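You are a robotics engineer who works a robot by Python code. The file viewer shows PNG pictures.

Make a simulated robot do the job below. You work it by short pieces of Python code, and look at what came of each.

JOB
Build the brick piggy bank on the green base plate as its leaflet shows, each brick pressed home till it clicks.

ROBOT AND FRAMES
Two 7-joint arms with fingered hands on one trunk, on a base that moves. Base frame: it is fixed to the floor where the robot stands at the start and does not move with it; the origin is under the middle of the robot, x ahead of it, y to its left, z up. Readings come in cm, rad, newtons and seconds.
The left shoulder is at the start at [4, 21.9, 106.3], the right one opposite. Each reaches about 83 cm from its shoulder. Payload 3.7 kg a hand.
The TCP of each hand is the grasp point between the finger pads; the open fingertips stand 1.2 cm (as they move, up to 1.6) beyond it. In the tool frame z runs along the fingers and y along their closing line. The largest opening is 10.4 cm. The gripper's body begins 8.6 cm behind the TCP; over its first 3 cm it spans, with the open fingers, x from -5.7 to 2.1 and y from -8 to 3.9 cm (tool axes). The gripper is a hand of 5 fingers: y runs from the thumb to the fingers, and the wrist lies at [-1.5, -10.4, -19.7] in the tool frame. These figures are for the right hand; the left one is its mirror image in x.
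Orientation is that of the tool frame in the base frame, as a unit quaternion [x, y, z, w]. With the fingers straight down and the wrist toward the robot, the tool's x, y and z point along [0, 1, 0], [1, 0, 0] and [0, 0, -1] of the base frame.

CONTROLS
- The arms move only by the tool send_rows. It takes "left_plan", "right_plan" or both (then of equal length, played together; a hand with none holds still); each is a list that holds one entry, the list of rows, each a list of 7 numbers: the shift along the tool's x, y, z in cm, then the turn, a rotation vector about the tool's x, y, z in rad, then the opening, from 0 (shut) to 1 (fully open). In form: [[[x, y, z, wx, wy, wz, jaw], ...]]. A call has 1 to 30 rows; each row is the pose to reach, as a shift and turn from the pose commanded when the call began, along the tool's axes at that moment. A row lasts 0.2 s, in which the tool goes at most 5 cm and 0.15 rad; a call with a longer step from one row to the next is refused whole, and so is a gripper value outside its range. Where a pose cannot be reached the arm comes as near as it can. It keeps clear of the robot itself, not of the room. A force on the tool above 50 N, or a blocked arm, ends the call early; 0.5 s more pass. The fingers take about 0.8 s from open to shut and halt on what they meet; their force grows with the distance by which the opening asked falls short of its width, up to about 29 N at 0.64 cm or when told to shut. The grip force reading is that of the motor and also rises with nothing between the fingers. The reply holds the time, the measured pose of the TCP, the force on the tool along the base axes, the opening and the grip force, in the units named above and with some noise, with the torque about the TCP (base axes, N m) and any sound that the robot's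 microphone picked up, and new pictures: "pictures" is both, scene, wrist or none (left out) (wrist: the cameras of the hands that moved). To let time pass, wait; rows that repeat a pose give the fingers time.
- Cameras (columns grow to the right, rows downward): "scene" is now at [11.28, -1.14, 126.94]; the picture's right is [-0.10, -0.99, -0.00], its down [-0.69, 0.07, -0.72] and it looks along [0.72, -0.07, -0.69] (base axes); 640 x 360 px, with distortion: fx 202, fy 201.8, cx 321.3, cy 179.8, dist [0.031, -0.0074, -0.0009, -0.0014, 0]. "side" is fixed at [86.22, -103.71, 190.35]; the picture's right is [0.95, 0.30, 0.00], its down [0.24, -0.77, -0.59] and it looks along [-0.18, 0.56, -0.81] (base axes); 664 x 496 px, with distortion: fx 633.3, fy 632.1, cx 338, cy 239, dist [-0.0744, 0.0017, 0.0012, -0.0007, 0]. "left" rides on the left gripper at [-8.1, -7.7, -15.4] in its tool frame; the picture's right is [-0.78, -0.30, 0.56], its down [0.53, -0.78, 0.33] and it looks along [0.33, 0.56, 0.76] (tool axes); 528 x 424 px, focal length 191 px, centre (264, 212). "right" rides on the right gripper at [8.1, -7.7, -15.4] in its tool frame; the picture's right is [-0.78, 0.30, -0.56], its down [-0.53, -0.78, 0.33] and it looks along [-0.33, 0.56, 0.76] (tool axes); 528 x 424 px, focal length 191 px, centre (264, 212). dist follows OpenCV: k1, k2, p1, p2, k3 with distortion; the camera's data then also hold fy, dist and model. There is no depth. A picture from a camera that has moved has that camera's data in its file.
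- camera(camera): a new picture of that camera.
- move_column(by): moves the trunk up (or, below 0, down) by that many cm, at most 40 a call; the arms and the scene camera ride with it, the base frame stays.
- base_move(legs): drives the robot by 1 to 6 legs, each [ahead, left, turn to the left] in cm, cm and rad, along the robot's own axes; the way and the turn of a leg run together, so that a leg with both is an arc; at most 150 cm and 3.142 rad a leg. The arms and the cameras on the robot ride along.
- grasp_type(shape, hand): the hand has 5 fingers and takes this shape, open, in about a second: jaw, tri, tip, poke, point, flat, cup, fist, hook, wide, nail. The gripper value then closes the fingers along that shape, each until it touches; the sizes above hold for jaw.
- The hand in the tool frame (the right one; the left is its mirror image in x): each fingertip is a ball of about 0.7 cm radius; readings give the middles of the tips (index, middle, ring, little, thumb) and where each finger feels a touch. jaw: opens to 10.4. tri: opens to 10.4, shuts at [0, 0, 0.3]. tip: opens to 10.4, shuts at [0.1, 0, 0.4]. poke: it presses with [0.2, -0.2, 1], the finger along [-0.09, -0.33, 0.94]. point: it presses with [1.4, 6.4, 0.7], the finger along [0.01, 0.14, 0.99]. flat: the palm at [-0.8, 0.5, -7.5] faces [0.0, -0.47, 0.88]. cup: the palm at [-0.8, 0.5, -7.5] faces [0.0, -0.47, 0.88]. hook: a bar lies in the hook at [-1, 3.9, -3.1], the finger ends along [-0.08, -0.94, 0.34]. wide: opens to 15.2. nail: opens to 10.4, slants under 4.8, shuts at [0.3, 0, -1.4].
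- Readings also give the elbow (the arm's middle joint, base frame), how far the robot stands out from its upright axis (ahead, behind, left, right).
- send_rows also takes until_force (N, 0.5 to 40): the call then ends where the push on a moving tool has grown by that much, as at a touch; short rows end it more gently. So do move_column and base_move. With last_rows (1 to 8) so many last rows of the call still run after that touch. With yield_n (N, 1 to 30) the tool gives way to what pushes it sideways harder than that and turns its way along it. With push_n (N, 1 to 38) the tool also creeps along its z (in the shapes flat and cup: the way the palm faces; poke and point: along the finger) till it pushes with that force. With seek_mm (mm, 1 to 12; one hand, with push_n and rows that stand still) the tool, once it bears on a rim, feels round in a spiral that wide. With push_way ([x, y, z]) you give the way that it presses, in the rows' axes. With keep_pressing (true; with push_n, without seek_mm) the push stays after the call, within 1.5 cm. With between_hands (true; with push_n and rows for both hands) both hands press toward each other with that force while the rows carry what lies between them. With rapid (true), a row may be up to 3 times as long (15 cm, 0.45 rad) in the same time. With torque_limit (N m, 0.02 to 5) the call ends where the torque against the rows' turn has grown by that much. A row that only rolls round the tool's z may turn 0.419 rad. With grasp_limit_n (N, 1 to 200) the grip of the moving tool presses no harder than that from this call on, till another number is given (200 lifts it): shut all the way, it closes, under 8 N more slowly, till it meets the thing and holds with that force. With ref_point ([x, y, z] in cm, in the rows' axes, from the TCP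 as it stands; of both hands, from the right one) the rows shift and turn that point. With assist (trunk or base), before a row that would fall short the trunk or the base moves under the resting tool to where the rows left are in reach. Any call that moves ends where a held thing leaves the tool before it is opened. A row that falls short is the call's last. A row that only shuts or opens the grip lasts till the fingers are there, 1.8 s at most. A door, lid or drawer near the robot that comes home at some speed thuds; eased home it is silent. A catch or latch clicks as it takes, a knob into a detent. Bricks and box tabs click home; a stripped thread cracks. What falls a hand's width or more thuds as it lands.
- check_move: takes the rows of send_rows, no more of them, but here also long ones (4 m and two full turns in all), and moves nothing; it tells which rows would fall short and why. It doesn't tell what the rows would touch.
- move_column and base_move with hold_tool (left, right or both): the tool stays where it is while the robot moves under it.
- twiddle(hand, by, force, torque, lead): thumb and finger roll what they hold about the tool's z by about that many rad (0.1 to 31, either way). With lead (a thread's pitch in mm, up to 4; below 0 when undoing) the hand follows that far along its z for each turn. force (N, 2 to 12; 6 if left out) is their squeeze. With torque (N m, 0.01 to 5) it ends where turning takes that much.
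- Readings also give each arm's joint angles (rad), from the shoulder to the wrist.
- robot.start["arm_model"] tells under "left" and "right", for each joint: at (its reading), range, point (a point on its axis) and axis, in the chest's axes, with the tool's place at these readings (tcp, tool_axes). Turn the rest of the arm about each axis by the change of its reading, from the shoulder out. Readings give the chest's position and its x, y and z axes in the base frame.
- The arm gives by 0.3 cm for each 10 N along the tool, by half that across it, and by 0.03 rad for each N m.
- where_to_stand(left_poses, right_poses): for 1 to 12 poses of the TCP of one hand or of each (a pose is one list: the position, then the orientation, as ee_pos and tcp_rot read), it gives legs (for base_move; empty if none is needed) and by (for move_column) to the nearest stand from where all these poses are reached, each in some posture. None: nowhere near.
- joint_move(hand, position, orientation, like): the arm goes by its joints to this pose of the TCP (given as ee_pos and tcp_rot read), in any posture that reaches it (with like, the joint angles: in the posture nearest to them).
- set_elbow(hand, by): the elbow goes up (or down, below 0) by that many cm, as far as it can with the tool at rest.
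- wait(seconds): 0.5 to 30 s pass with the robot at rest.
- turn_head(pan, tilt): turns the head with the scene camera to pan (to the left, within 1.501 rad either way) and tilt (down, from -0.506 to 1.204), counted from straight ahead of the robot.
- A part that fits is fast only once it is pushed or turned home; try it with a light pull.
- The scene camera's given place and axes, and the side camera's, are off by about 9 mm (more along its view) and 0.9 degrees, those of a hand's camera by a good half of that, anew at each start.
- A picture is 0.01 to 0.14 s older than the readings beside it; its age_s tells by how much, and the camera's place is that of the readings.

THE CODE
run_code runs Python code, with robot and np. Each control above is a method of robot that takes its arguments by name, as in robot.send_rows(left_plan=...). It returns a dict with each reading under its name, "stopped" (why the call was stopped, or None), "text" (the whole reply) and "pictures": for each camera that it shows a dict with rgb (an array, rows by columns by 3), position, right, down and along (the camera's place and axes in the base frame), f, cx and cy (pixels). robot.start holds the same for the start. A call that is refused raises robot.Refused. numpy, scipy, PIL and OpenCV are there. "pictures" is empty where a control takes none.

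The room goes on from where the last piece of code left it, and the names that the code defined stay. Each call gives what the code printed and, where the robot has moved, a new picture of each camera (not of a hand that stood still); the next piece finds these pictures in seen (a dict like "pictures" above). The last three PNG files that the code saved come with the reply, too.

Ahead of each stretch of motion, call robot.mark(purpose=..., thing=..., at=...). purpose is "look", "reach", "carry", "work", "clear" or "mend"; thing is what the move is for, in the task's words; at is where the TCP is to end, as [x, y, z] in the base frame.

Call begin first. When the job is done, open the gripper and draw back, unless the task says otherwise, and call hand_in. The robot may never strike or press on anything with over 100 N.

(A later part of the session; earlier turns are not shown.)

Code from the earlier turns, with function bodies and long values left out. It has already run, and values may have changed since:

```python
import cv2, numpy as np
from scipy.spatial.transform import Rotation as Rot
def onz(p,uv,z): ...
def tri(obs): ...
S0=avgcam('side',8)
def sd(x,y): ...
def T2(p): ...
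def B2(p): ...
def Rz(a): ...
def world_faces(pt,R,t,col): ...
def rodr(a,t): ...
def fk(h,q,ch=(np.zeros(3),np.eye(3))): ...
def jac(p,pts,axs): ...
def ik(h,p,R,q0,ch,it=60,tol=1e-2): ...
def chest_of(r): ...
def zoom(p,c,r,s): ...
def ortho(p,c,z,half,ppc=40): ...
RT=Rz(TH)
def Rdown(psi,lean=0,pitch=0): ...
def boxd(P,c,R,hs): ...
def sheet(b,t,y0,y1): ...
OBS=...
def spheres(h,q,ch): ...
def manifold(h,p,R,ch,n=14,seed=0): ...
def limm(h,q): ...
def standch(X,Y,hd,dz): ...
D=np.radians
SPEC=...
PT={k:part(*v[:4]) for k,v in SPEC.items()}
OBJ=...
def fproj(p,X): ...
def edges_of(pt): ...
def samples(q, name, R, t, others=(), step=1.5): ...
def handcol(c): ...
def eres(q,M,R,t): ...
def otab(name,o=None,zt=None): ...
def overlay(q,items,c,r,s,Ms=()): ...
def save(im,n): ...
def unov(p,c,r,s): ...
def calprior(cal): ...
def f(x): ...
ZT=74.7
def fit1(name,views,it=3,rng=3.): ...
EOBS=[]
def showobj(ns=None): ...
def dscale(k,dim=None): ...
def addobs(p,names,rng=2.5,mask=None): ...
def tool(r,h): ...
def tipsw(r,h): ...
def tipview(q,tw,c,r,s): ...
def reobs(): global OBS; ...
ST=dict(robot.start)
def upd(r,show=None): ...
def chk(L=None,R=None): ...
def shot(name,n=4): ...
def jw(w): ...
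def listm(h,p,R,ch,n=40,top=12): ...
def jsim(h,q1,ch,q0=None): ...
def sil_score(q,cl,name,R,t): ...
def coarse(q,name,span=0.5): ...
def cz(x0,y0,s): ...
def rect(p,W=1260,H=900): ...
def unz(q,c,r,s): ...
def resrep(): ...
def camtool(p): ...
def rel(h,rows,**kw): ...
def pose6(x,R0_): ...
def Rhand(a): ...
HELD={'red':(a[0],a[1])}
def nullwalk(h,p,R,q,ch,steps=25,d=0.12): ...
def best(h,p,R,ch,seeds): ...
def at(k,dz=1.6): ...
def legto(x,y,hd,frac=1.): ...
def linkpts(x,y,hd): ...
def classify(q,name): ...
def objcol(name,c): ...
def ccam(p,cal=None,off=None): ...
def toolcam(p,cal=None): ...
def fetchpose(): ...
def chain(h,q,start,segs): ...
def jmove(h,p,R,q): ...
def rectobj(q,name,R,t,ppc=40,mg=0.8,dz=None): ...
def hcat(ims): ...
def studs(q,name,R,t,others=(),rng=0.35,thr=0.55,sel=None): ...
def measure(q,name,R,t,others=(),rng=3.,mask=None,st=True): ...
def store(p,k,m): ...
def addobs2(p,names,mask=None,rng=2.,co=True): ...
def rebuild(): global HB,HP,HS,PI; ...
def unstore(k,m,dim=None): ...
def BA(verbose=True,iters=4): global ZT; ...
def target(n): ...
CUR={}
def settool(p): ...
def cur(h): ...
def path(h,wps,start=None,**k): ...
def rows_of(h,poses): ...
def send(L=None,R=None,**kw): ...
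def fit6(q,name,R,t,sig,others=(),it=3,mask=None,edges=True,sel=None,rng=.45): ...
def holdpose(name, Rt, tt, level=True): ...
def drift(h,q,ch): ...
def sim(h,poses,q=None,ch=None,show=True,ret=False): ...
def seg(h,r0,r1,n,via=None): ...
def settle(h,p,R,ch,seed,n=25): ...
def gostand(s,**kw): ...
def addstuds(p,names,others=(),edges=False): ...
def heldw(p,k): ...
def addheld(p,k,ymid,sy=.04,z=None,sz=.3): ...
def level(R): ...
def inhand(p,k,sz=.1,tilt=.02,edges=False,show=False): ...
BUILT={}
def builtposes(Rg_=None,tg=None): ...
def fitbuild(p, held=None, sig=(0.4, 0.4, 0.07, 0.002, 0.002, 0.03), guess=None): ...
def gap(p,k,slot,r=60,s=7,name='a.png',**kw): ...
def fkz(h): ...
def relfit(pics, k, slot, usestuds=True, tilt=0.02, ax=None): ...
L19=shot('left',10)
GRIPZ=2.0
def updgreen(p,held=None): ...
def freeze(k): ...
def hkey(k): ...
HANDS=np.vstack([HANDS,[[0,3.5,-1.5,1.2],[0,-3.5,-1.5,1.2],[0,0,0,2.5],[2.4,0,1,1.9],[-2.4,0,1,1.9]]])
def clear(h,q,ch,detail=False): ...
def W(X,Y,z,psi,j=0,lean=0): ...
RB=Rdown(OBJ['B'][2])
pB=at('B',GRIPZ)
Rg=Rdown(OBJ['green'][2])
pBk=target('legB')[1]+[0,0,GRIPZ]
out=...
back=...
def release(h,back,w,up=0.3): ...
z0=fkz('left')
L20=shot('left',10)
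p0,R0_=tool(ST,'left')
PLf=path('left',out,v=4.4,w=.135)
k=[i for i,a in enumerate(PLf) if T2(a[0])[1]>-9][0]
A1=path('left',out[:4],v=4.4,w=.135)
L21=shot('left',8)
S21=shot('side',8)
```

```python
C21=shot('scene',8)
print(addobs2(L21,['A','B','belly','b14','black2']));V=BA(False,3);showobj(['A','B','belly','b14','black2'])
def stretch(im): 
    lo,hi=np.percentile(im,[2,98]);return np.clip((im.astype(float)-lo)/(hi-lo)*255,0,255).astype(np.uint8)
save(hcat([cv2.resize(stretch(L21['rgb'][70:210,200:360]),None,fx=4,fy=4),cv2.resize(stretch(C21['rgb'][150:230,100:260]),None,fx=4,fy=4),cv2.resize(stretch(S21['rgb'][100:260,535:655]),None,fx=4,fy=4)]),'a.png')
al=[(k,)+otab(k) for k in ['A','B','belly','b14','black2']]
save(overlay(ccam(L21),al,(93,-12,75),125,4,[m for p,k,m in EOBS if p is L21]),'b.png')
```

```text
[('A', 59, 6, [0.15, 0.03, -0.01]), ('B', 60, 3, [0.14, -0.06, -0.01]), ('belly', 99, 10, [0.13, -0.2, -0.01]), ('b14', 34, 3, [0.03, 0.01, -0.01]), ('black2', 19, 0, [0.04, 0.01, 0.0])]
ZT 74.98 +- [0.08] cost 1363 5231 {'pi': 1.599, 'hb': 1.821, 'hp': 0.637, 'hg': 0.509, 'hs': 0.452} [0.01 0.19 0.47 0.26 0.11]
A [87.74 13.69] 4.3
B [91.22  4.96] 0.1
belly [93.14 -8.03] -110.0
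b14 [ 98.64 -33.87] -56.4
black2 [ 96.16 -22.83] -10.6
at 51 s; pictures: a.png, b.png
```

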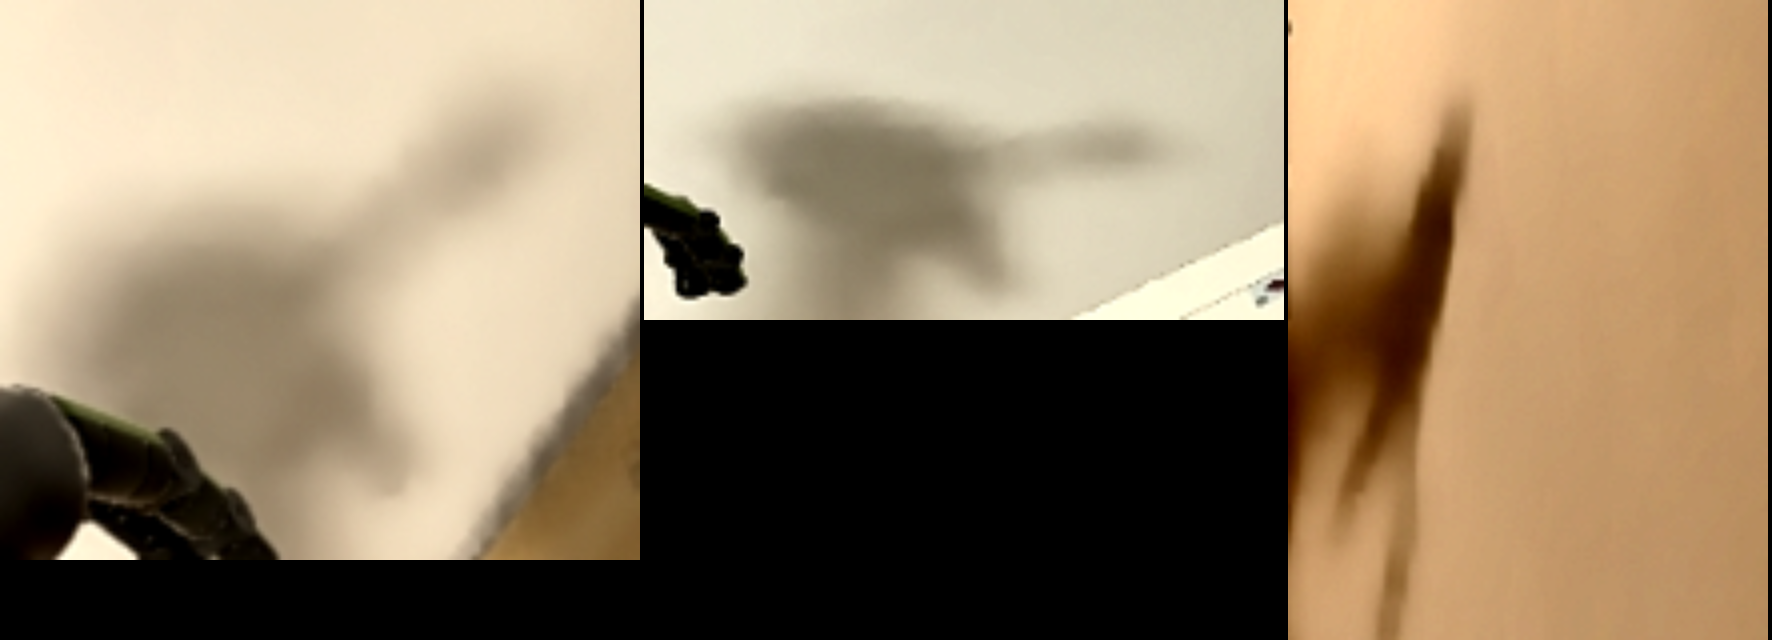

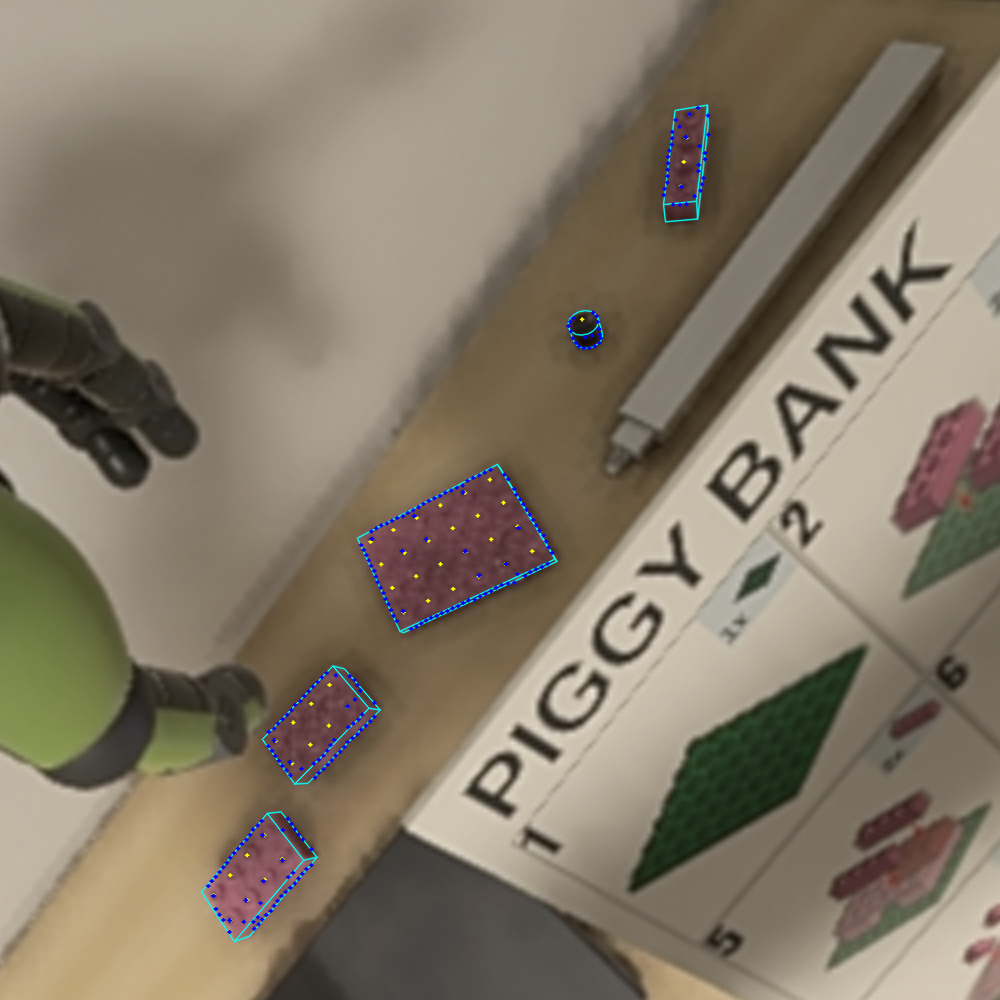

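```python
x=tri([(ccam(L21),cz(200,70,4)(392,478)),(ccam(C21),cz(100,150,4)(996-644,275)),(ccam(S21),cz(535,100,4)(1348-1288,495))]);print('wall',T2(x[0]),x[1])
u=unz(ccam(L21),(93,-12,75),125,4)
print('bar',[T2(onz(ccam(L21),u(*a),ZT+2)) for a in [(620,410),(665,428),(892,42),(942,48)]])
settool(L21);RB=Rdown(OBJ['B'][2]);pB=at('B',GRIPZ)+0.2*RB[:,1]
A2=path('left',[W(91,1.5,94,2,jw(5.6)),W(91.7,0.5,85,2,jw(5.6)),(pB+[0,0,3],RB,jw(5.6))],v=4,w=.12);sim('left',A2)
send(L=A2);print(clear('left',np.array(ST['left_joint angles']),chest_of(ST),True))
L22=shot('left',10);print(addobs2(L22,['B','belly','A']));V=BA(True,3);t,R=settool(L22);print('B in tool',R.T@(otab('B')[1]-t));showobj(['B','belly'])
save(overlay(ccam(L22),al,(92,0,75),125,4,[m for p,k,m in EOBS if p is L22]),'b.png')
```

```text
wall [101.62 -22.16  86.  ] [np.float64(0.4896763634193108), np.float64(0.5311651346500528), np.float64(0.06988381119551822)]
bar [array([ 88.83, -28.86,  76.98]), array([ 86.5 , -29.06,  76.98]), array([ 89.64, -52.26,  76.98]), array([ 87.54, -52.32,  76.98])]
left 11 rows; q [ 1.13  1.39 -1.89  1.61  0.49 -0.47  1.43] elb [ 62.67  17.75 119.67] lim 0.42  {'leaf': (2.3, 26, 9), 'wall': (4.3, 20, 7), 'strut': (4.9, 26, 10)}
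left p [91.46  4.85 79.57] psi 0.5 z [ 0. -0. -1.] w 5.46 g 0.1 F [-0.6, 0.4, -0.6] T [0.02, 0.03, -0.01] 
   q [1.272, 1.375, -2.061, 1.606, 0.44, -0.454, 1.529] elb [63.44, 17.3, 120.09]
stopped: None | clock: 54.1 | right_touch: [[0.8, 2.09, 0.45], [-0.89, 2.1, 0.37], -, -, [0.0, -2.63, 0.31]] | left joints allow a turn about the tool's z of: [0.349, -2.793]
{'leaf': (2.5, 26), 'strut': (4.7, 26), 'wall': (4.7, 20)}
[('B', 121, 7, [0.0, -0.02, 0.02]), ('belly', 250, 24, [0.0, -0.01, -0.0]), ('A', 109, 7, [-0.01, -0.03, 0.0])]
left [-0.2   0.49 -0.  ] [ 0.35 -0.18  0.23] sd [0.06 0.05 0.07] [0.07 0.06 0.06] grow -0.1
right [-0.04  0.61 -0.6 ] [-0.31  0.29 -0.03] sd [0.07 0.06 0.08] [0.07 0.08 0.07] grow -0.33
side [-0.36  0.14 -0.64] [-0.87  0.39  0.11] sd [0.2  0.17 0.11] [0.07 0.08 0.06] grow -0.08
scene [-0.01 -0.5   0.37] [-0.43 -0.69 -0.65] sd [0.11 0.15 0.1 ] [0.12 0.1  0.08] grow -0.13
ZT 74.98 +- [0.08] cost 1399 5717 {'pi': 1.599, 'hb': 1.82, 'hp': 0.591, 'hg': 0.507, 'hs': 0.452} [0.01 0.18 0.31 0.25 0.1 ]
B in tool [ 0.26 -0.29  4.63]
B [91.21  4.96] 0.5
belly [93.15 -8.04] -110.1
at 54 s; pictures: scene, left, side, b.png
```

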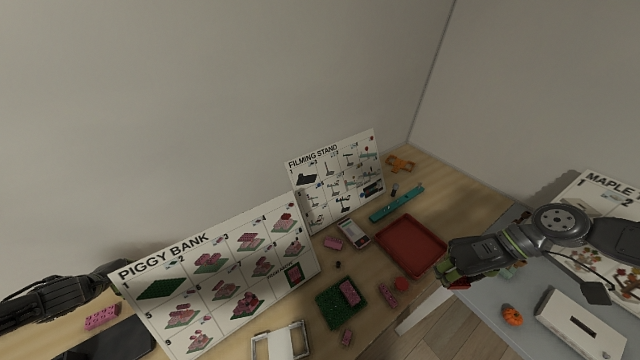

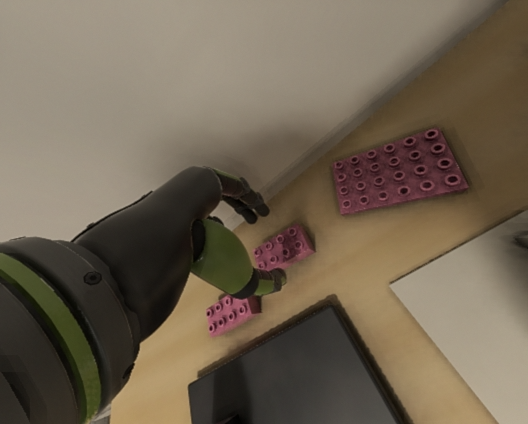

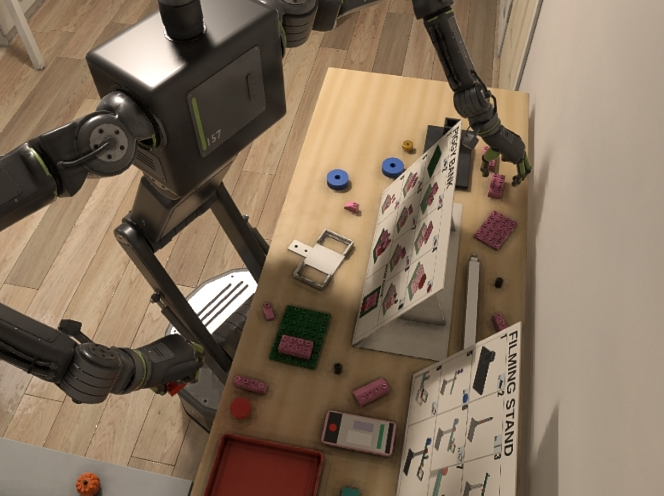

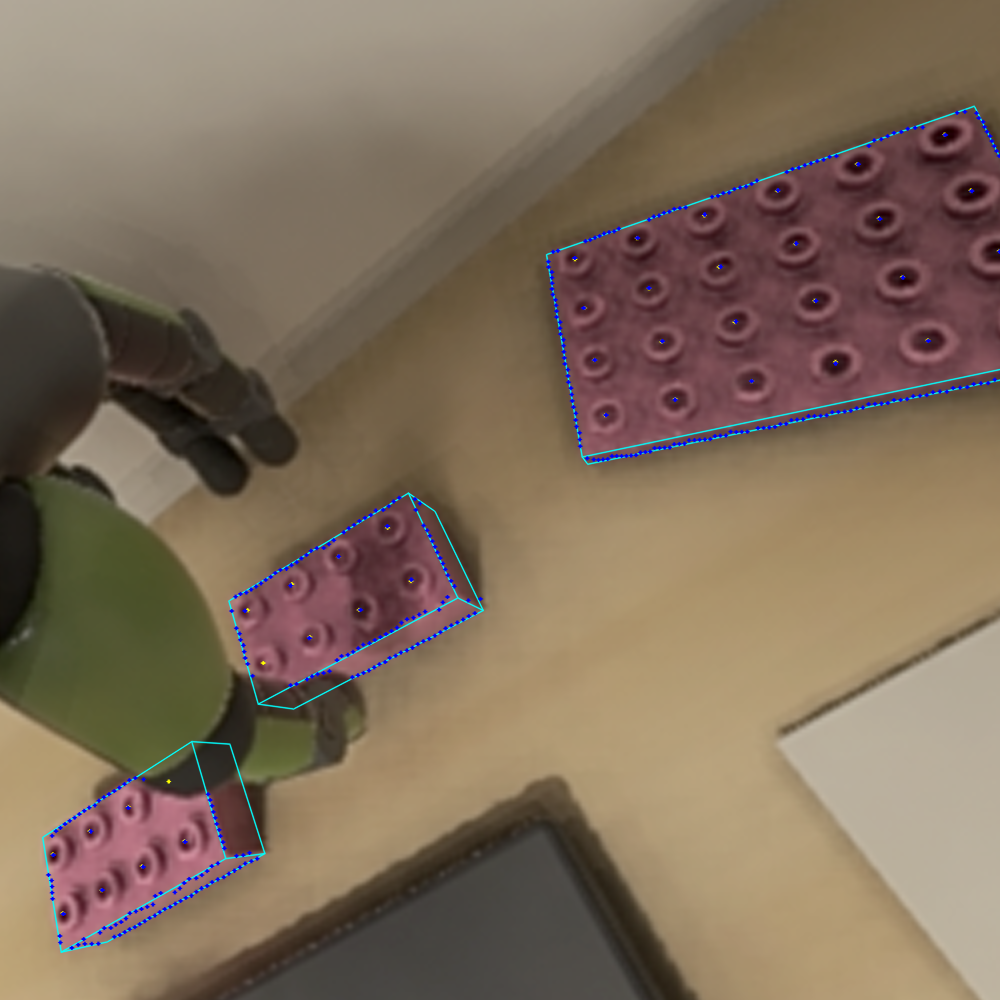

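```python
def grab(h,k,R,p,w0,w1,sym=0,**kw):
    P_=path(h,[(p,R,jw(w0))],v=1.3);P_+=[(p,R,jw(w1)),(p,R,0)]
    send(**{h[0].upper():P_},**kw);print(ST[h+'_fingertips'])
    Rk,tk=otab(k);HELD[k]=(R.T@Rk,R.T@(tk-p));pic=shot(h,10);return pic
RB=Rdown(OBJ['B'][2]);pB=at('B',GRIPZ)+0.17*RB[:,1]
L23=grab('left','B',RB,pB,5.4,4.2);a=inhand(L23,'B',tilt=.01)
save(overlay(toolcam(L23),[('B',)+tuple(HELD['B'])],(0,0,1),50,7,[a[2]]),'a.png')
pBk,RBk=holdpose('B',*target('legB')) if abs(Rot.from_matrix(target('legB')[0]@HELD['B'][0].T).as_matrix()[1,1])>0 else None
print(pBk,np.degrees(np.arctan2(RBk[1,1],RBk[0,1])),HELD['B'][0])
```

```text
left p [91.36  5.1  76.93] psi 0.0 z [ 0. -0. -1.] w 3.0 g 28.6 F [-0.1, 0.3, 1.2] T [-0.02, 0.0, 0.0] 
   q [1.173, 1.326, -2.032, 1.529, 0.335, -0.401, 1.642] elb [64.29, 16.37, 118.81]
stopped: None | clock: 56.4 | left_mean force: [0.16, 0.04, 0.56] | left_touch: [[-0.79, 1.62, 0.35], [0.92, 1.72, 0.39], -, -, [0.01, -1.46, 0.29]] | right_mean force: [0.09, 0.32, -0.05] | right_touch: [[0.76, 2.05, 0.42], [-0.87, 2.14, 0.37], -, -, [0.06, -2.66, 0.36]] | left joints allow a turn about the tool's z of: [1.745, -2.618]
[[-0.87, 2.15, 0.43], [0.78, 2.16, 0.26], [2.49, -0.71, -5.52], [3.55, -0.84, -6.17], [-0.01, -2.08, 0.28]]
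B t [-0.21 -0.05  1.86] turn [-0.03  0.4   1.24] pts 10 studs 5 res 0.19
[ 59.46 -44.58  77.49] -85.43956769283926 [[-0.02  1.   -0.01]
 [ 1.    0.02 -0.  ]
 [-0.   -0.01 -1.  ]]
at 56 s; pictures: scene, left, side, a.png
```

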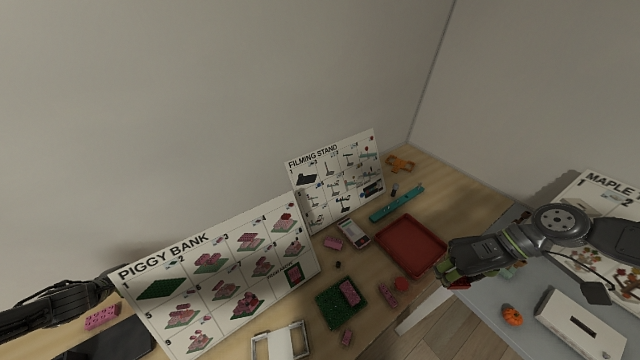

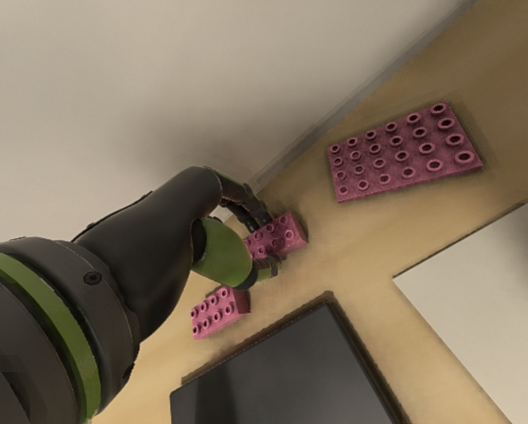

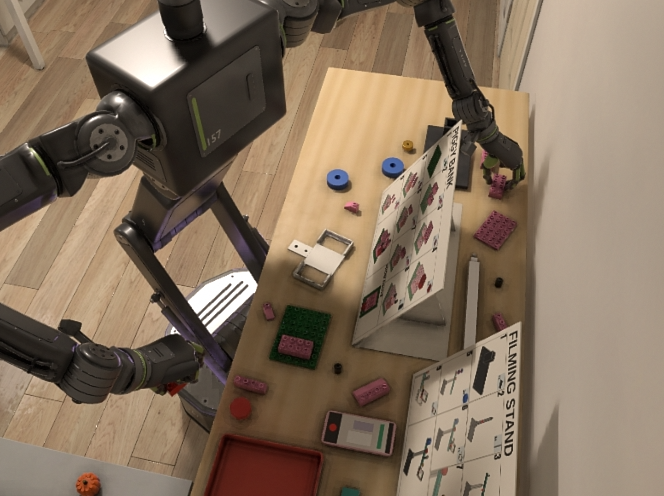

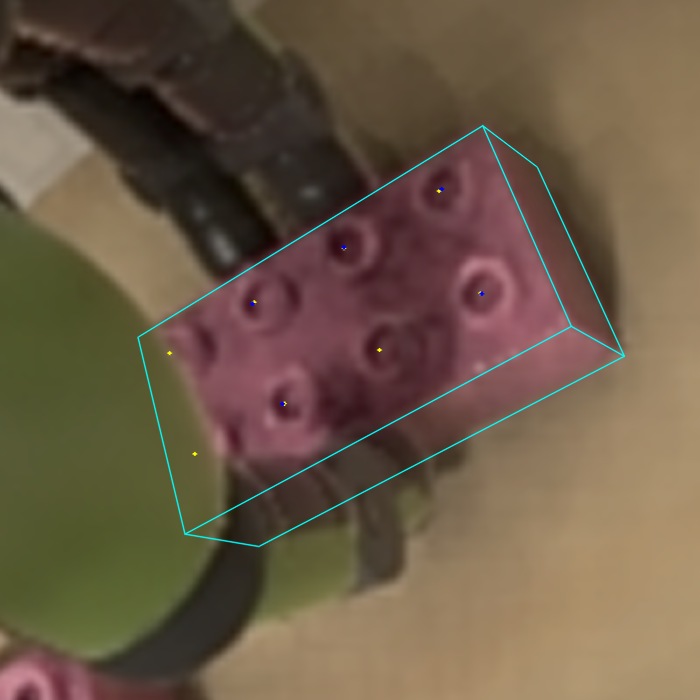

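```python
def ymid(h):
    t=ST[h+'_touch'];f=[a[1] for a in t[:2] if a];return (np.mean(f)+t[4][1])/2
PZ={}
def inhand(p,k,sz=.06,tilt=.01,edges=False,yt=True,sy=.06):
    t0=HELD[k][1].copy();t0[2]=PZ.get(k,t0[2])
    if yt: t0[1]=ymid(p['name'])
    a=fit6(toolcam(p),k,level(HELD[k][0]),t0,[.3,sy if yt else .3,sz,tilt,tilt,.05],edges=edges);HELD[k]=a[:2];return a
PZ['B']=2.0;inhand(L23,'B')
pBk,RBk=holdpose('B',*target('legB'));p0,R0_=cur('left')
back=[(p0+[0,0.7,3],R0_,0),W(91.7,0.5,85,2),W(91,1.5,94,2),W(86,-13,107,-18),W(74,-35,109,-48),W(62,-47,97,-72),(pBk+[0,0,6],RBk,0),(pBk+[0,0,1.2],RBk,0)]
PLf=path('left',back,v=4.2,w=.13);sim('left',PLf);chk(PLf)
robot.mark(purpose='carry',thing='pink 2x4 leg brick',at=[float(x) for x in pBk])
send(L=PLf);print(clear('left',np.array(ST['left_joint angles']),chest_of(ST),True))
L24=shot('left',12);d,rz=gap(L24,'B','legB',r=75)
```

```text
B t [-0.16  0.03  1.98] turn [-0.35  0.39  0.06] pts 10 studs 5 res 0.3
left 28 rows; q [ 0.96  0.38 -1.82  1.92  0.42 -0.85  0.77] elb [ 71.84  -8.08 105.74] lim 0.19  {'leaf': (2.1, 26, 1), 'strut': (4.8, 26, 0), 'wall': (4.3, 20, 2), 'self': (5.4, 26, 24)}
every row is in reach
left fingertips at the last pose, as now bent (base frame): [[58.4, -46.3, 78.8], [60.1, -46.3, 78.9], [61.6, -43.3, 84.8], [62.7, -43.1, 85.3], [59.0, -42.1, 78.9]]
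left p [ 59.13 -44.24  79.16] psi -85.6 z [-0.01 -0.   -1.  ] w 2.44 g 28.8 F [-0.5, 0.7, -0.4] T [-0.04, 0.0, 0.04] 
   q [1.091, 0.368, -1.96, 1.951, 0.38, -0.796, 0.939] elb [73.84, -9.51, 108.7]
stopped: None | clock: 63.3 | left_touch: [[-0.86, 1.69, 0.41], [0.96, 1.72, 0.31], -, -, [-0.12, -1.42, 0.24]] | right_touch: [[0.73, 2.11, 0.43], [-0.91, 2.09, 0.41], -, -, [-0.05, -2.57, 0.29]] | left joints allow a turn about the tool's z of: [0.698, -1.571]
{'leaf': (3.8, 5)}
B t [-0.28  0.17  1.99] turn [ 0.27  0.01 -1.22] pts 6 studs 3 res 0.12
build {'green': (10, [0.05, 0.06]), 'C': (4, [-0.11, -0.04])} res 0.11 shift [ 0.    0.01 -0.02] [ 0.   -0.01  0.04]
TO GO (tool axes) [0.3  0.14 1.43] turn deg [0.08 0.34 1.01]
at 63 s; pictures: scene, left, side, a.png
```

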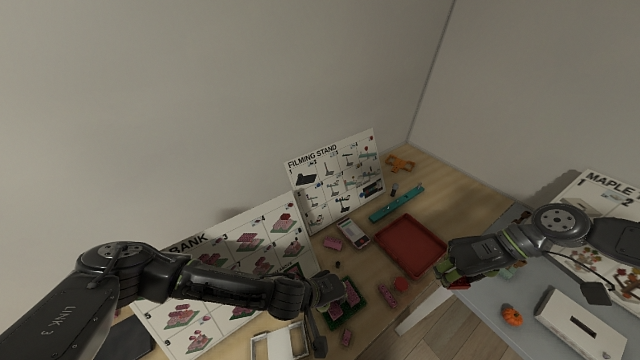

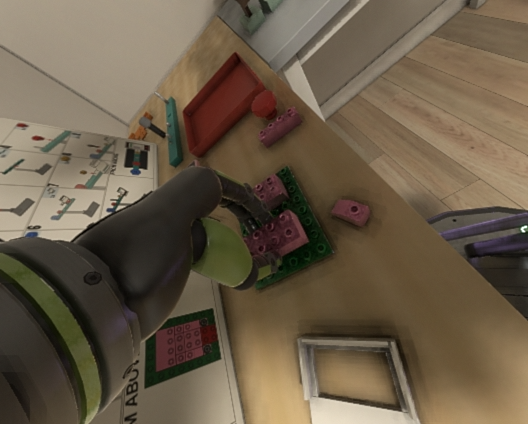

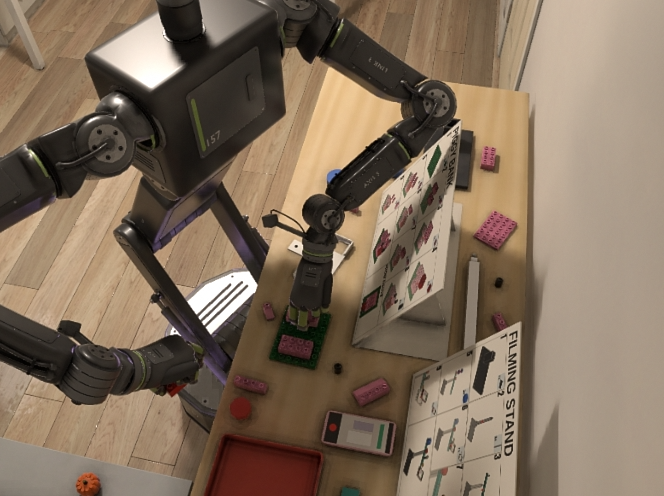

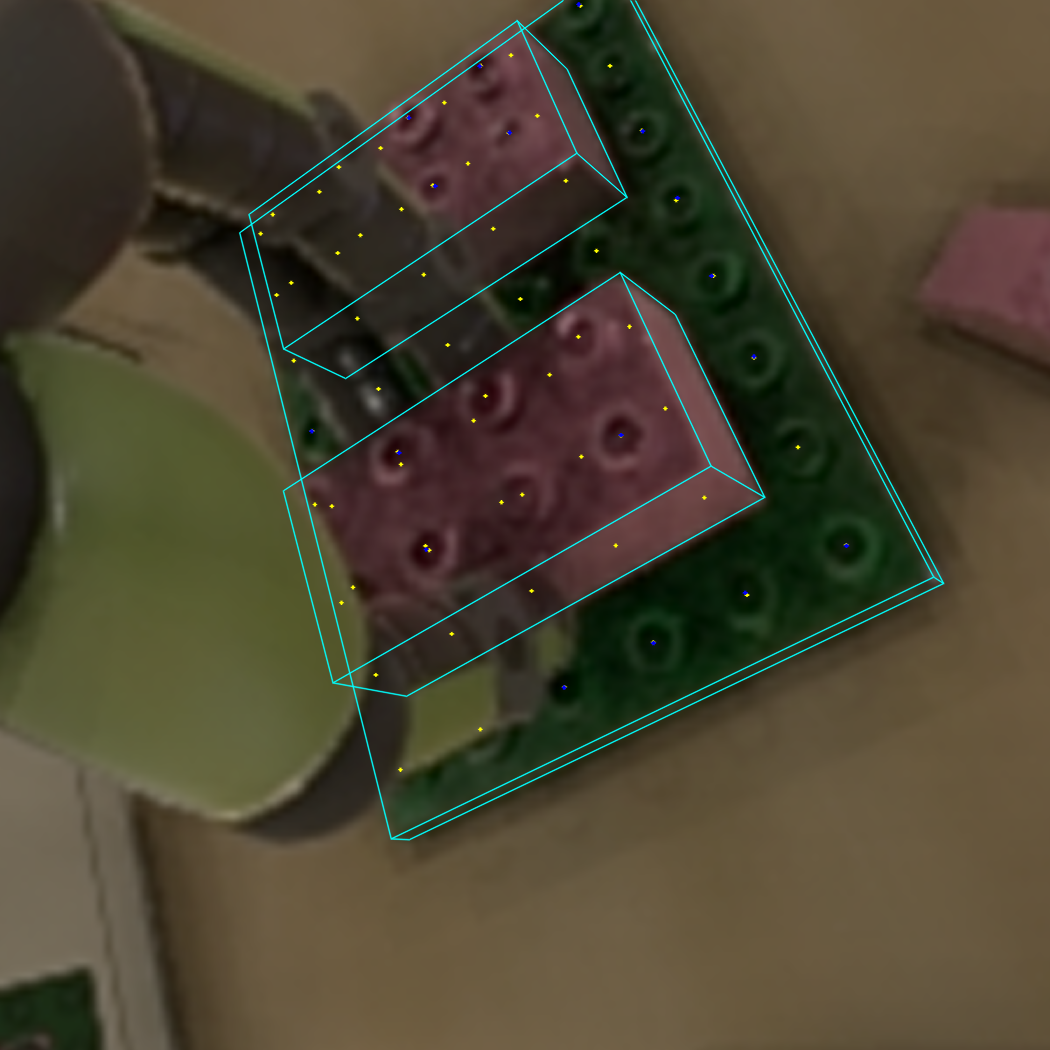

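```python
studs.__defaults__=((),0.35,0.42,None)
d,rz=gap(L24,'B','legB',r=60,s=8);d2,rz2=gap(L24,'B','legB',r=60,s=8,edges=True,name='b.png')
```

```text
B t [-0.27  0.16  2.  ] turn [0.34 0.13 0.42] pts 10 studs 5 res 0.17
build {'green': (12, [0.02, 0.09]), 'C': (4, [-0.1, -0.06])} res 0.13 shift [ 0.    0.01 -0.02] [ 0.01 -0.02  0.05]
TO GO (tool axes) [0.29 0.15 1.42] turn deg [0.01 0.2  0.61]
B t [-0.27  0.15  2.  ] turn [ 0.61  0.02 -0.24] pts 68 studs 5 res 0.47
build {'green': (12, [0.02, 0.09]), 'C': (4, [-0.1, -0.06])} res 0.13 shift [ 0.    0.01 -0.02] [ 0.01 -0.02  0.05]
TO GO (tool axes) [0.29 0.16 1.42] turn deg [-0.26  0.31  0.85]
at 63 s; pictures: a.png, b.png
```

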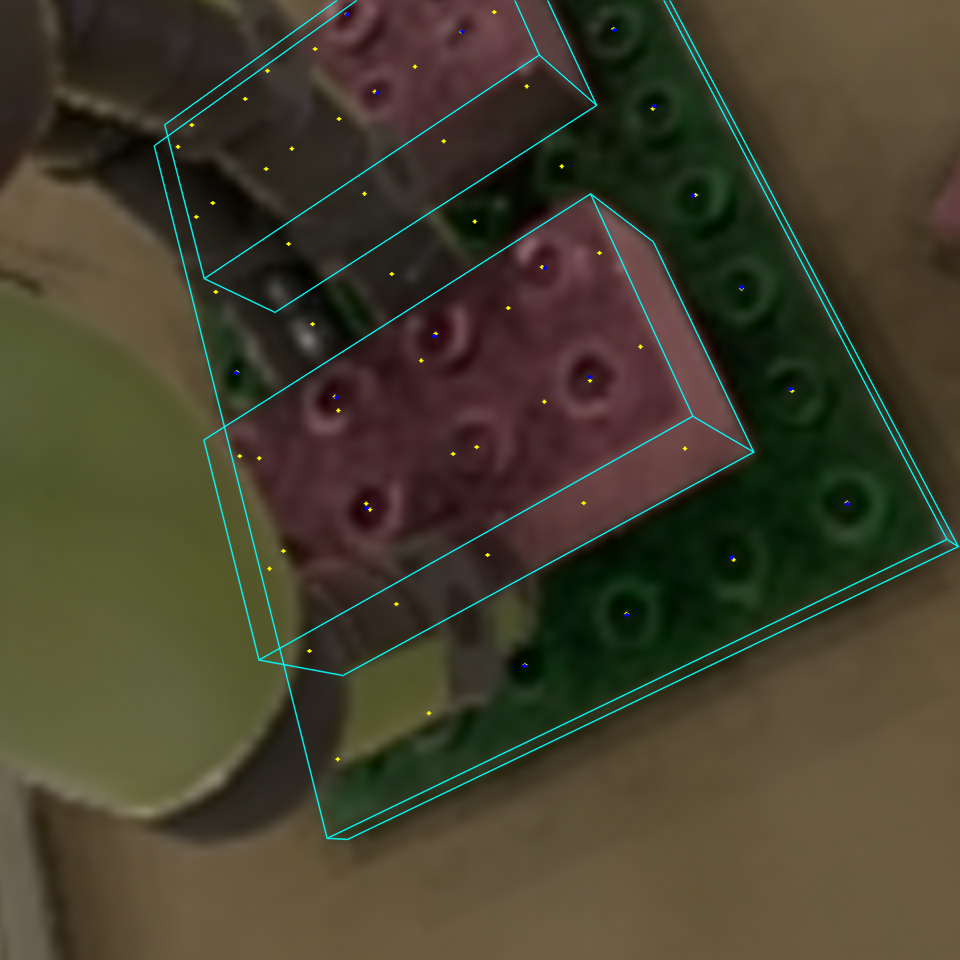

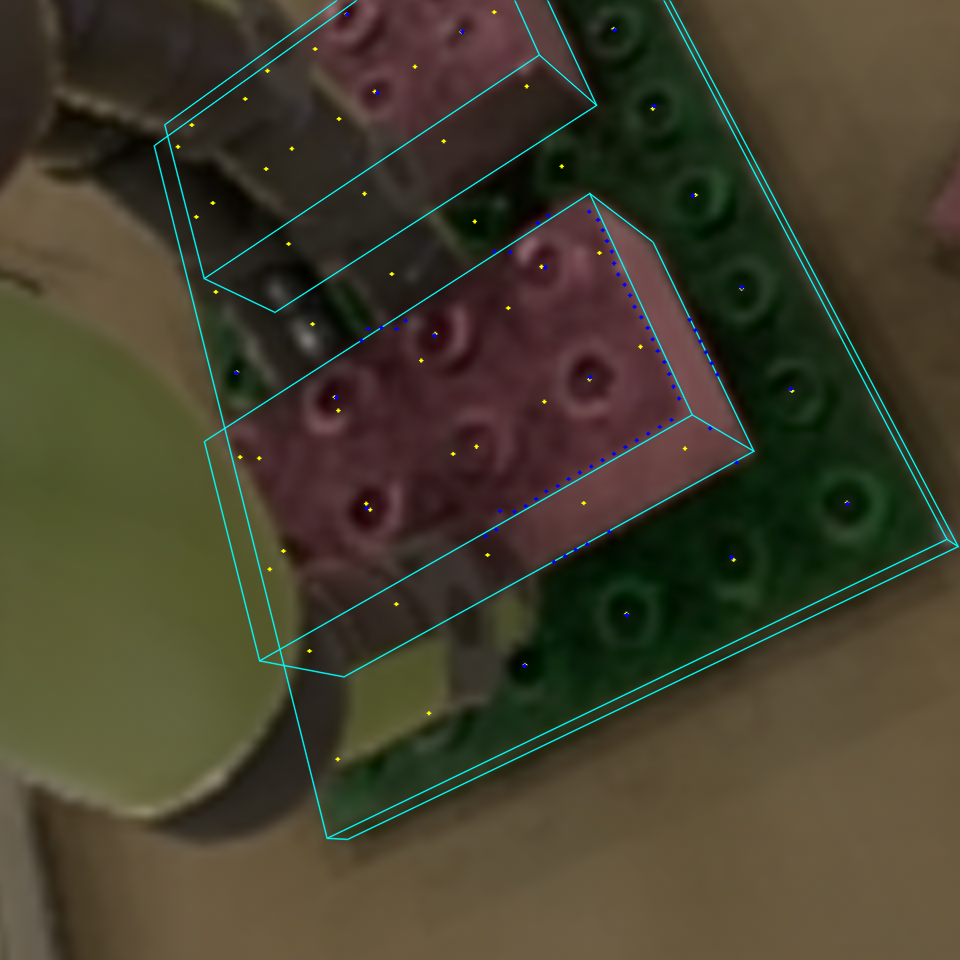

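```python
def lower(h,d,rz,f=4,tilt=(0,0)):
    zs=list(np.arange(d[2]-0.75,d[2]+0.45,0.2));zs=[z for z in zs if z>0.05]
    if zs[0]>0.5: zs=[zs[0]*.5]+zs
    z0=fkz(h);r=rel(h,[[d[0],d[1],z,tilt[0],tilt[1],rz,0] for z in zs],until_force=f);CUR.pop(h,None);print('moved',fkz(h)-z0);return r
def press(h,f,n=7,**kw):
    z0=fkz(h);r=rel(h,[[0,0,0,0,0,0,0]]*n,push_n=f,**kw);print('moved',fkz(h)-z0,'HEARD',r.get('heard'));return r
robot.mark(purpose='work',thing='pink 2x4 leg brick',at=[float(x) for x in pBk])
lower('left',d,D(.7))
L25=shot('left',12);d,rz=gap(L25,'B','legB',r=60,s=8)
```

```text
left p [ 59.56 -44.38  77.95] psi -86.3 z [-0.01 -0.   -1.  ] w 2.44 g 29.0 F [0.7, -0.5, 0.6] T [-0.01, 0.0, 0.0] 
   q [1.073, 0.363, -1.967, 1.908, 0.377, -0.759, 0.92] elb [73.23, -9.25, 108.49]
stopped: stopped in row 7 (left hand): the force on the tool changed by as much as was asked; the commanded pose now lies on the row's line, as far along as the tool got | clock: 65.2 | left_touch: [[-0.92, 1.68, 0.42], [0.81, 1.67, 0.32], -, -, [-0.11, -1.41, 0.16]] | right_touch: [[0.83, 2.07, 0.39], [-0.92, 2.13, 0.37], -, -, [-0.03, -2.61, 0.31]] | left joints allow a turn about the tool's z of: [0.698, -1.745] | stopped in row 7 (left hand): the force on the tool changed by as much as was asked; the commanded pose now lies on the row's line, as far along as the tool got
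moved [ 0.22 -0.05 -1.26]
B t [-0.27  0.16  2.  ] turn [0.47 0.01 0.01] pts 10 studs 5 res 0.15
build {'green': (10, [0.05, 0.11]), 'C': (4, [-0.08, -0.07])} res 0.16 shift [ 0.02  0.06 -0.14] [-0.04 -0.03 -0.45]
TO GO (tool axes) [-0.01 -0.05  0.22] turn deg [-0.27  0.3  -0.23]
at 65 s; pictures: scene, left, side, a.png
```

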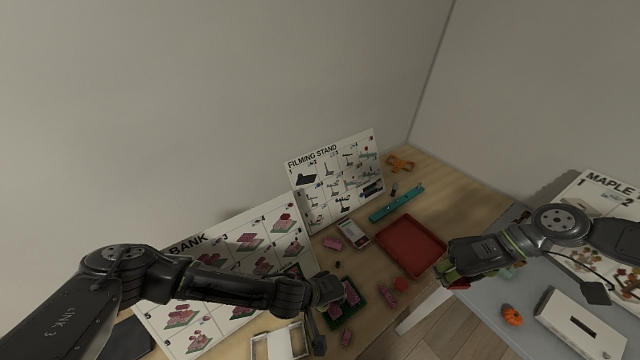

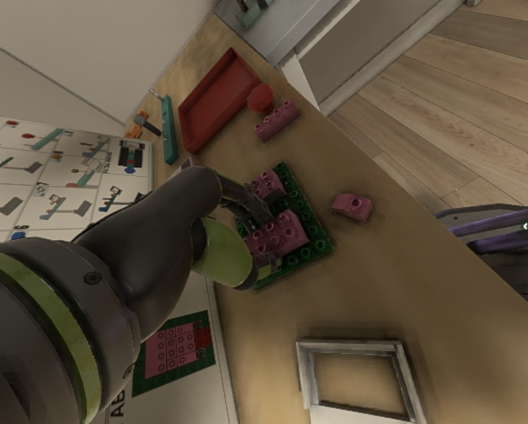

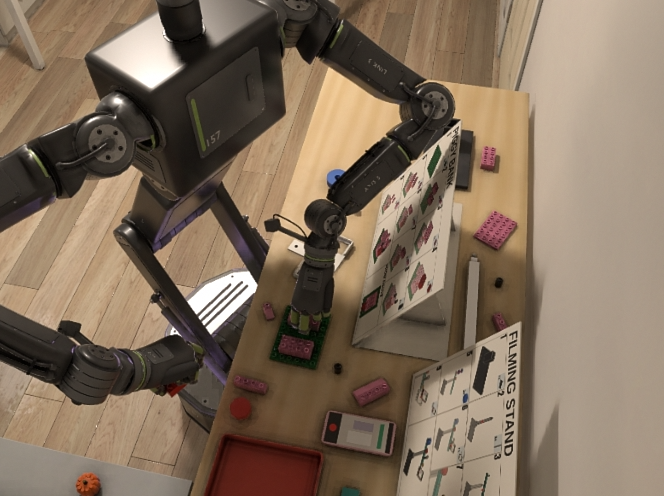

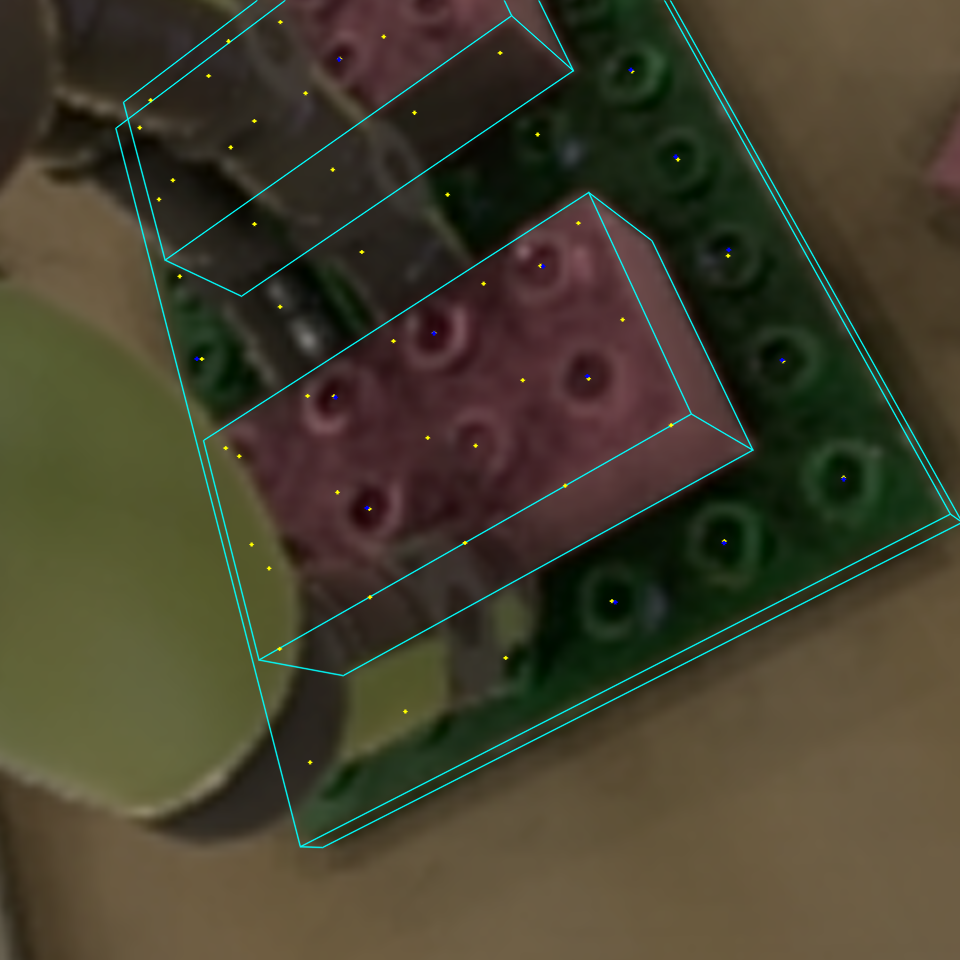

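```python
r=press('left',30)
L26=shot('left',12);relfit([L26],'B','legB',tilt=.003);d,rz=gap(L26,'B','legB',r=60,s=8,sz=.3)
```

```text
left p [ 59.5  -44.5   77.38] psi -86.2 z [-0.   -0.01 -1.  ] w 2.45 g 29.4 F [2.3, 5.7, 29.7] T [0.06, 0.03, 0.07] 
   q [1.052, 0.356, -1.962, 1.883, 0.358, -0.747, 0.915] elb [73.17, -9.3, 107.65]
stopped: None | clock: 66.8 | left_mean force: [1.52, 4.27, 21.25] | left_touch: [[-0.82, 1.6, 0.29], [0.83, 1.67, 0.18], -, -, [-0.06, -1.54, 0.24]] | right_mean force: [-0.11, 0.04, -0.13] | right_touch: [[0.75, 2.06, 0.36], [-0.93, 2.05, 0.38], -, -, [0.03, -2.6, 0.38]] | left joints allow a turn about the tool's z of: [0.698, -1.92] | heard: click
moved [ 0.03 -0.33 -0.65] HEARD click
B offset from seat [-0.01  0.03 -0.04] [ 0.    0.   -0.26] sd [0.05 0.04 0.09] [[22, 8, 12]]
B t [-0.12  0.06  1.84] turn [ 0.13 -0.03 -0.39] pts 12 studs 6 res 0.13
build {'green': (10, [-0.01, 0.01]), 'C': (4, [0.02, -0.18])} res 0.11 shift [ 0.09 -0.01 -0.12] [-0.02 -0.01 -0.82]
TO GO (tool axes) [-0.06 -0.09 -0.16] turn deg [ 0.58  0.01 -0.26]
at 67 s; pictures: scene, left, side, a.png
```

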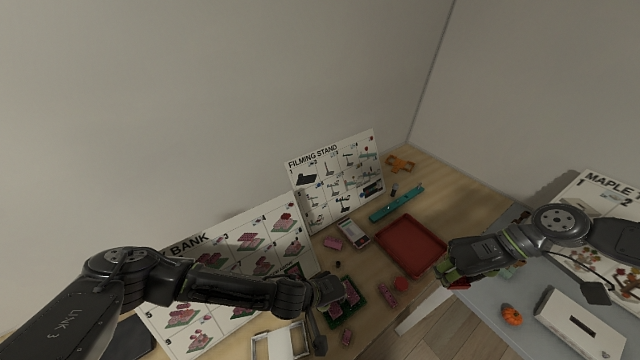

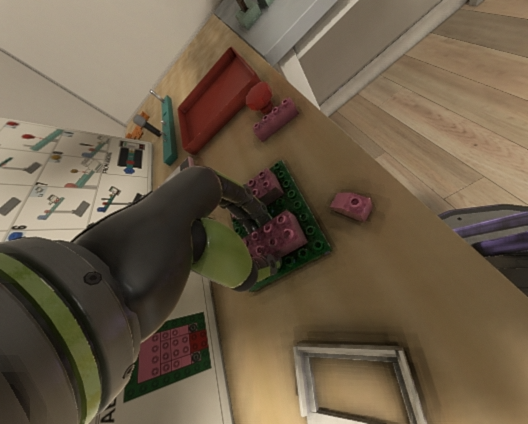

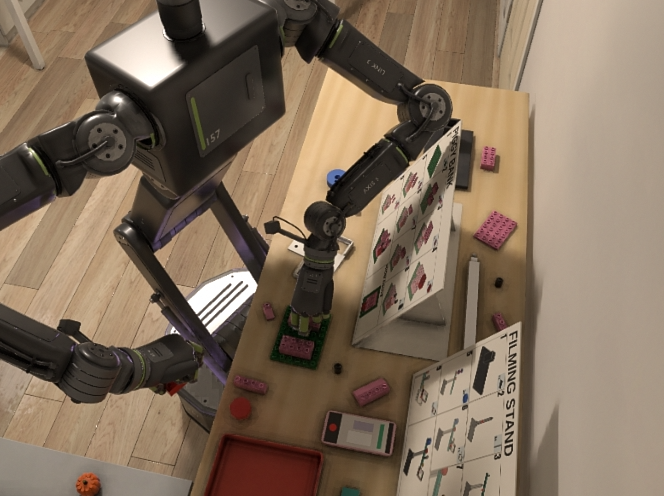

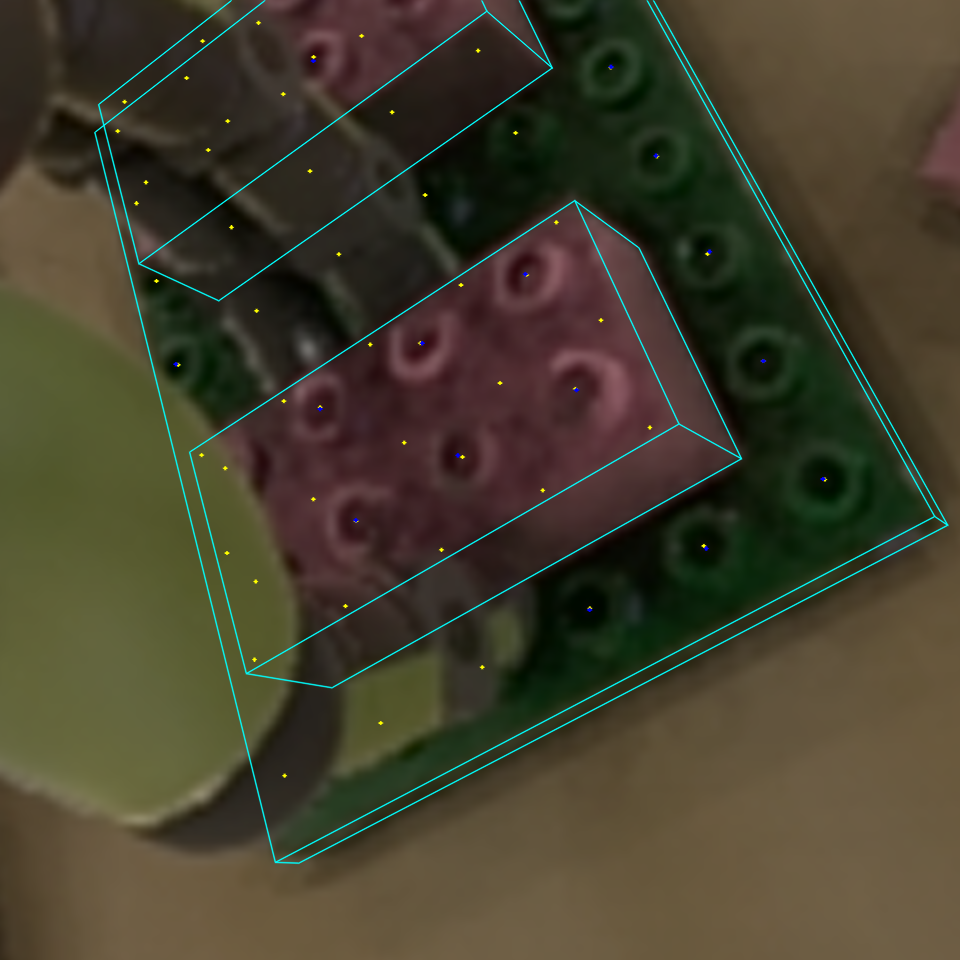

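```python
BUILT['B']='legB';updgreen(L26)
OBS['wall']=(np.array([101.5+50,0,100]),np.eye(3),np.array([50,300,100.]))
p0,R0_=tool(ST,'left');showobj(['belly'])
Rb=Rdown(OBJ['belly'][2],D(4));pb=at('belly',1.0)+1.2*Rdown(OBJ['belly'][2])[:,0];print(T2(pb),Rb[:,2],T2(pb+Rb@[1.5,-10.44,-19.73]))
out=[(p0+[0,0,4],R0_,jw(5)),W(62,-48,97,-85,.8),W(74,-38,108,-90,1),W(87,-22,106,-103,1,3),W(89.5,-17,92,-110,1,4),(pb+[0,0,3],Rb,1)]
Rg=Rdown(OBJ['green'][2],D(4));pT=target('belly')[1]+[0,0,1]+1.2*Rg[:,0]
back=[(pb+[0,0,4],Rb,0),W(89,-17,92,-110,0,4),W(88,-22,106,-103,0,4),W(74,-38,109,-90,0,4),W(61,-50,97,-86,0,4),(pT+[0,0,6],Rg,0),(pT+[0,0,1],Rg,0)]
qq,ss=chain('left',np.array(ST['left_joint angles']),(p0,R0_),[out,[(pb,Rb,0)],back,[(pT,Rg,0)]])
```

```text
build {'green': (10, [0.04, 0.06]), 'C': (4, [0.07, -0.11]), 'B': (6, [-0.04, -0.11])} res 0.14 shift [ 0.09 -0.01 -0.1 ] [-0.09 -0.04 -0.84]
green now [ 59.52 -47.73  75.09] -85.83690124164524
belly [93.15 -8.04] -110.1
[ 92.94 -17.91  75.98] [ 0.07 -0.02 -1.  ] [97.61 -8.57 95.77]
left 22 rows; q [ 1.03  0.82 -1.45  0.67  2.25 -1.25 -2.02] elb [ 71.79   4.45 111.64] lim 0.34  {'leaf': (2.9, 31, 12), 'self': (6.2, 26, 2), 'wall': (-0.4, 13, 21), 'strut': (6.6, 31, 20)}
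left 3 rows; q [ 0.97  0.71 -1.35  0.47  2.2  -1.29 -2.12] elb [ 71.97   1.54 109.36] lim 0.43  {'leaf': (0.2, 8, 2), 'strut': (6.3, 31, 1), 'wall': (-0.6, 13, 2)}
left 23 rows; q [ 0.93  0.3  -1.73  1.85  0.44 -0.93  0.67] elb [ 70.96 -10.47 104.63] lim 0.32  {'leaf': (2.0, 8, 0), 'strut': (5.6, 5, 22), 'wall': (-0.4, 13, 0), 'self': (6.8, 26, 19)}
left 2 rows; q [ 0.9   0.3  -1.72  1.82  0.42 -0.91  0.65] elb [ 70.44 -10.32 103.92] lim 0.68  {'leaf': (3.9, 5, 0), 'strut': (5.3, 5, 1)}
at 67 s; pictures: none, as the robot has not moved
```

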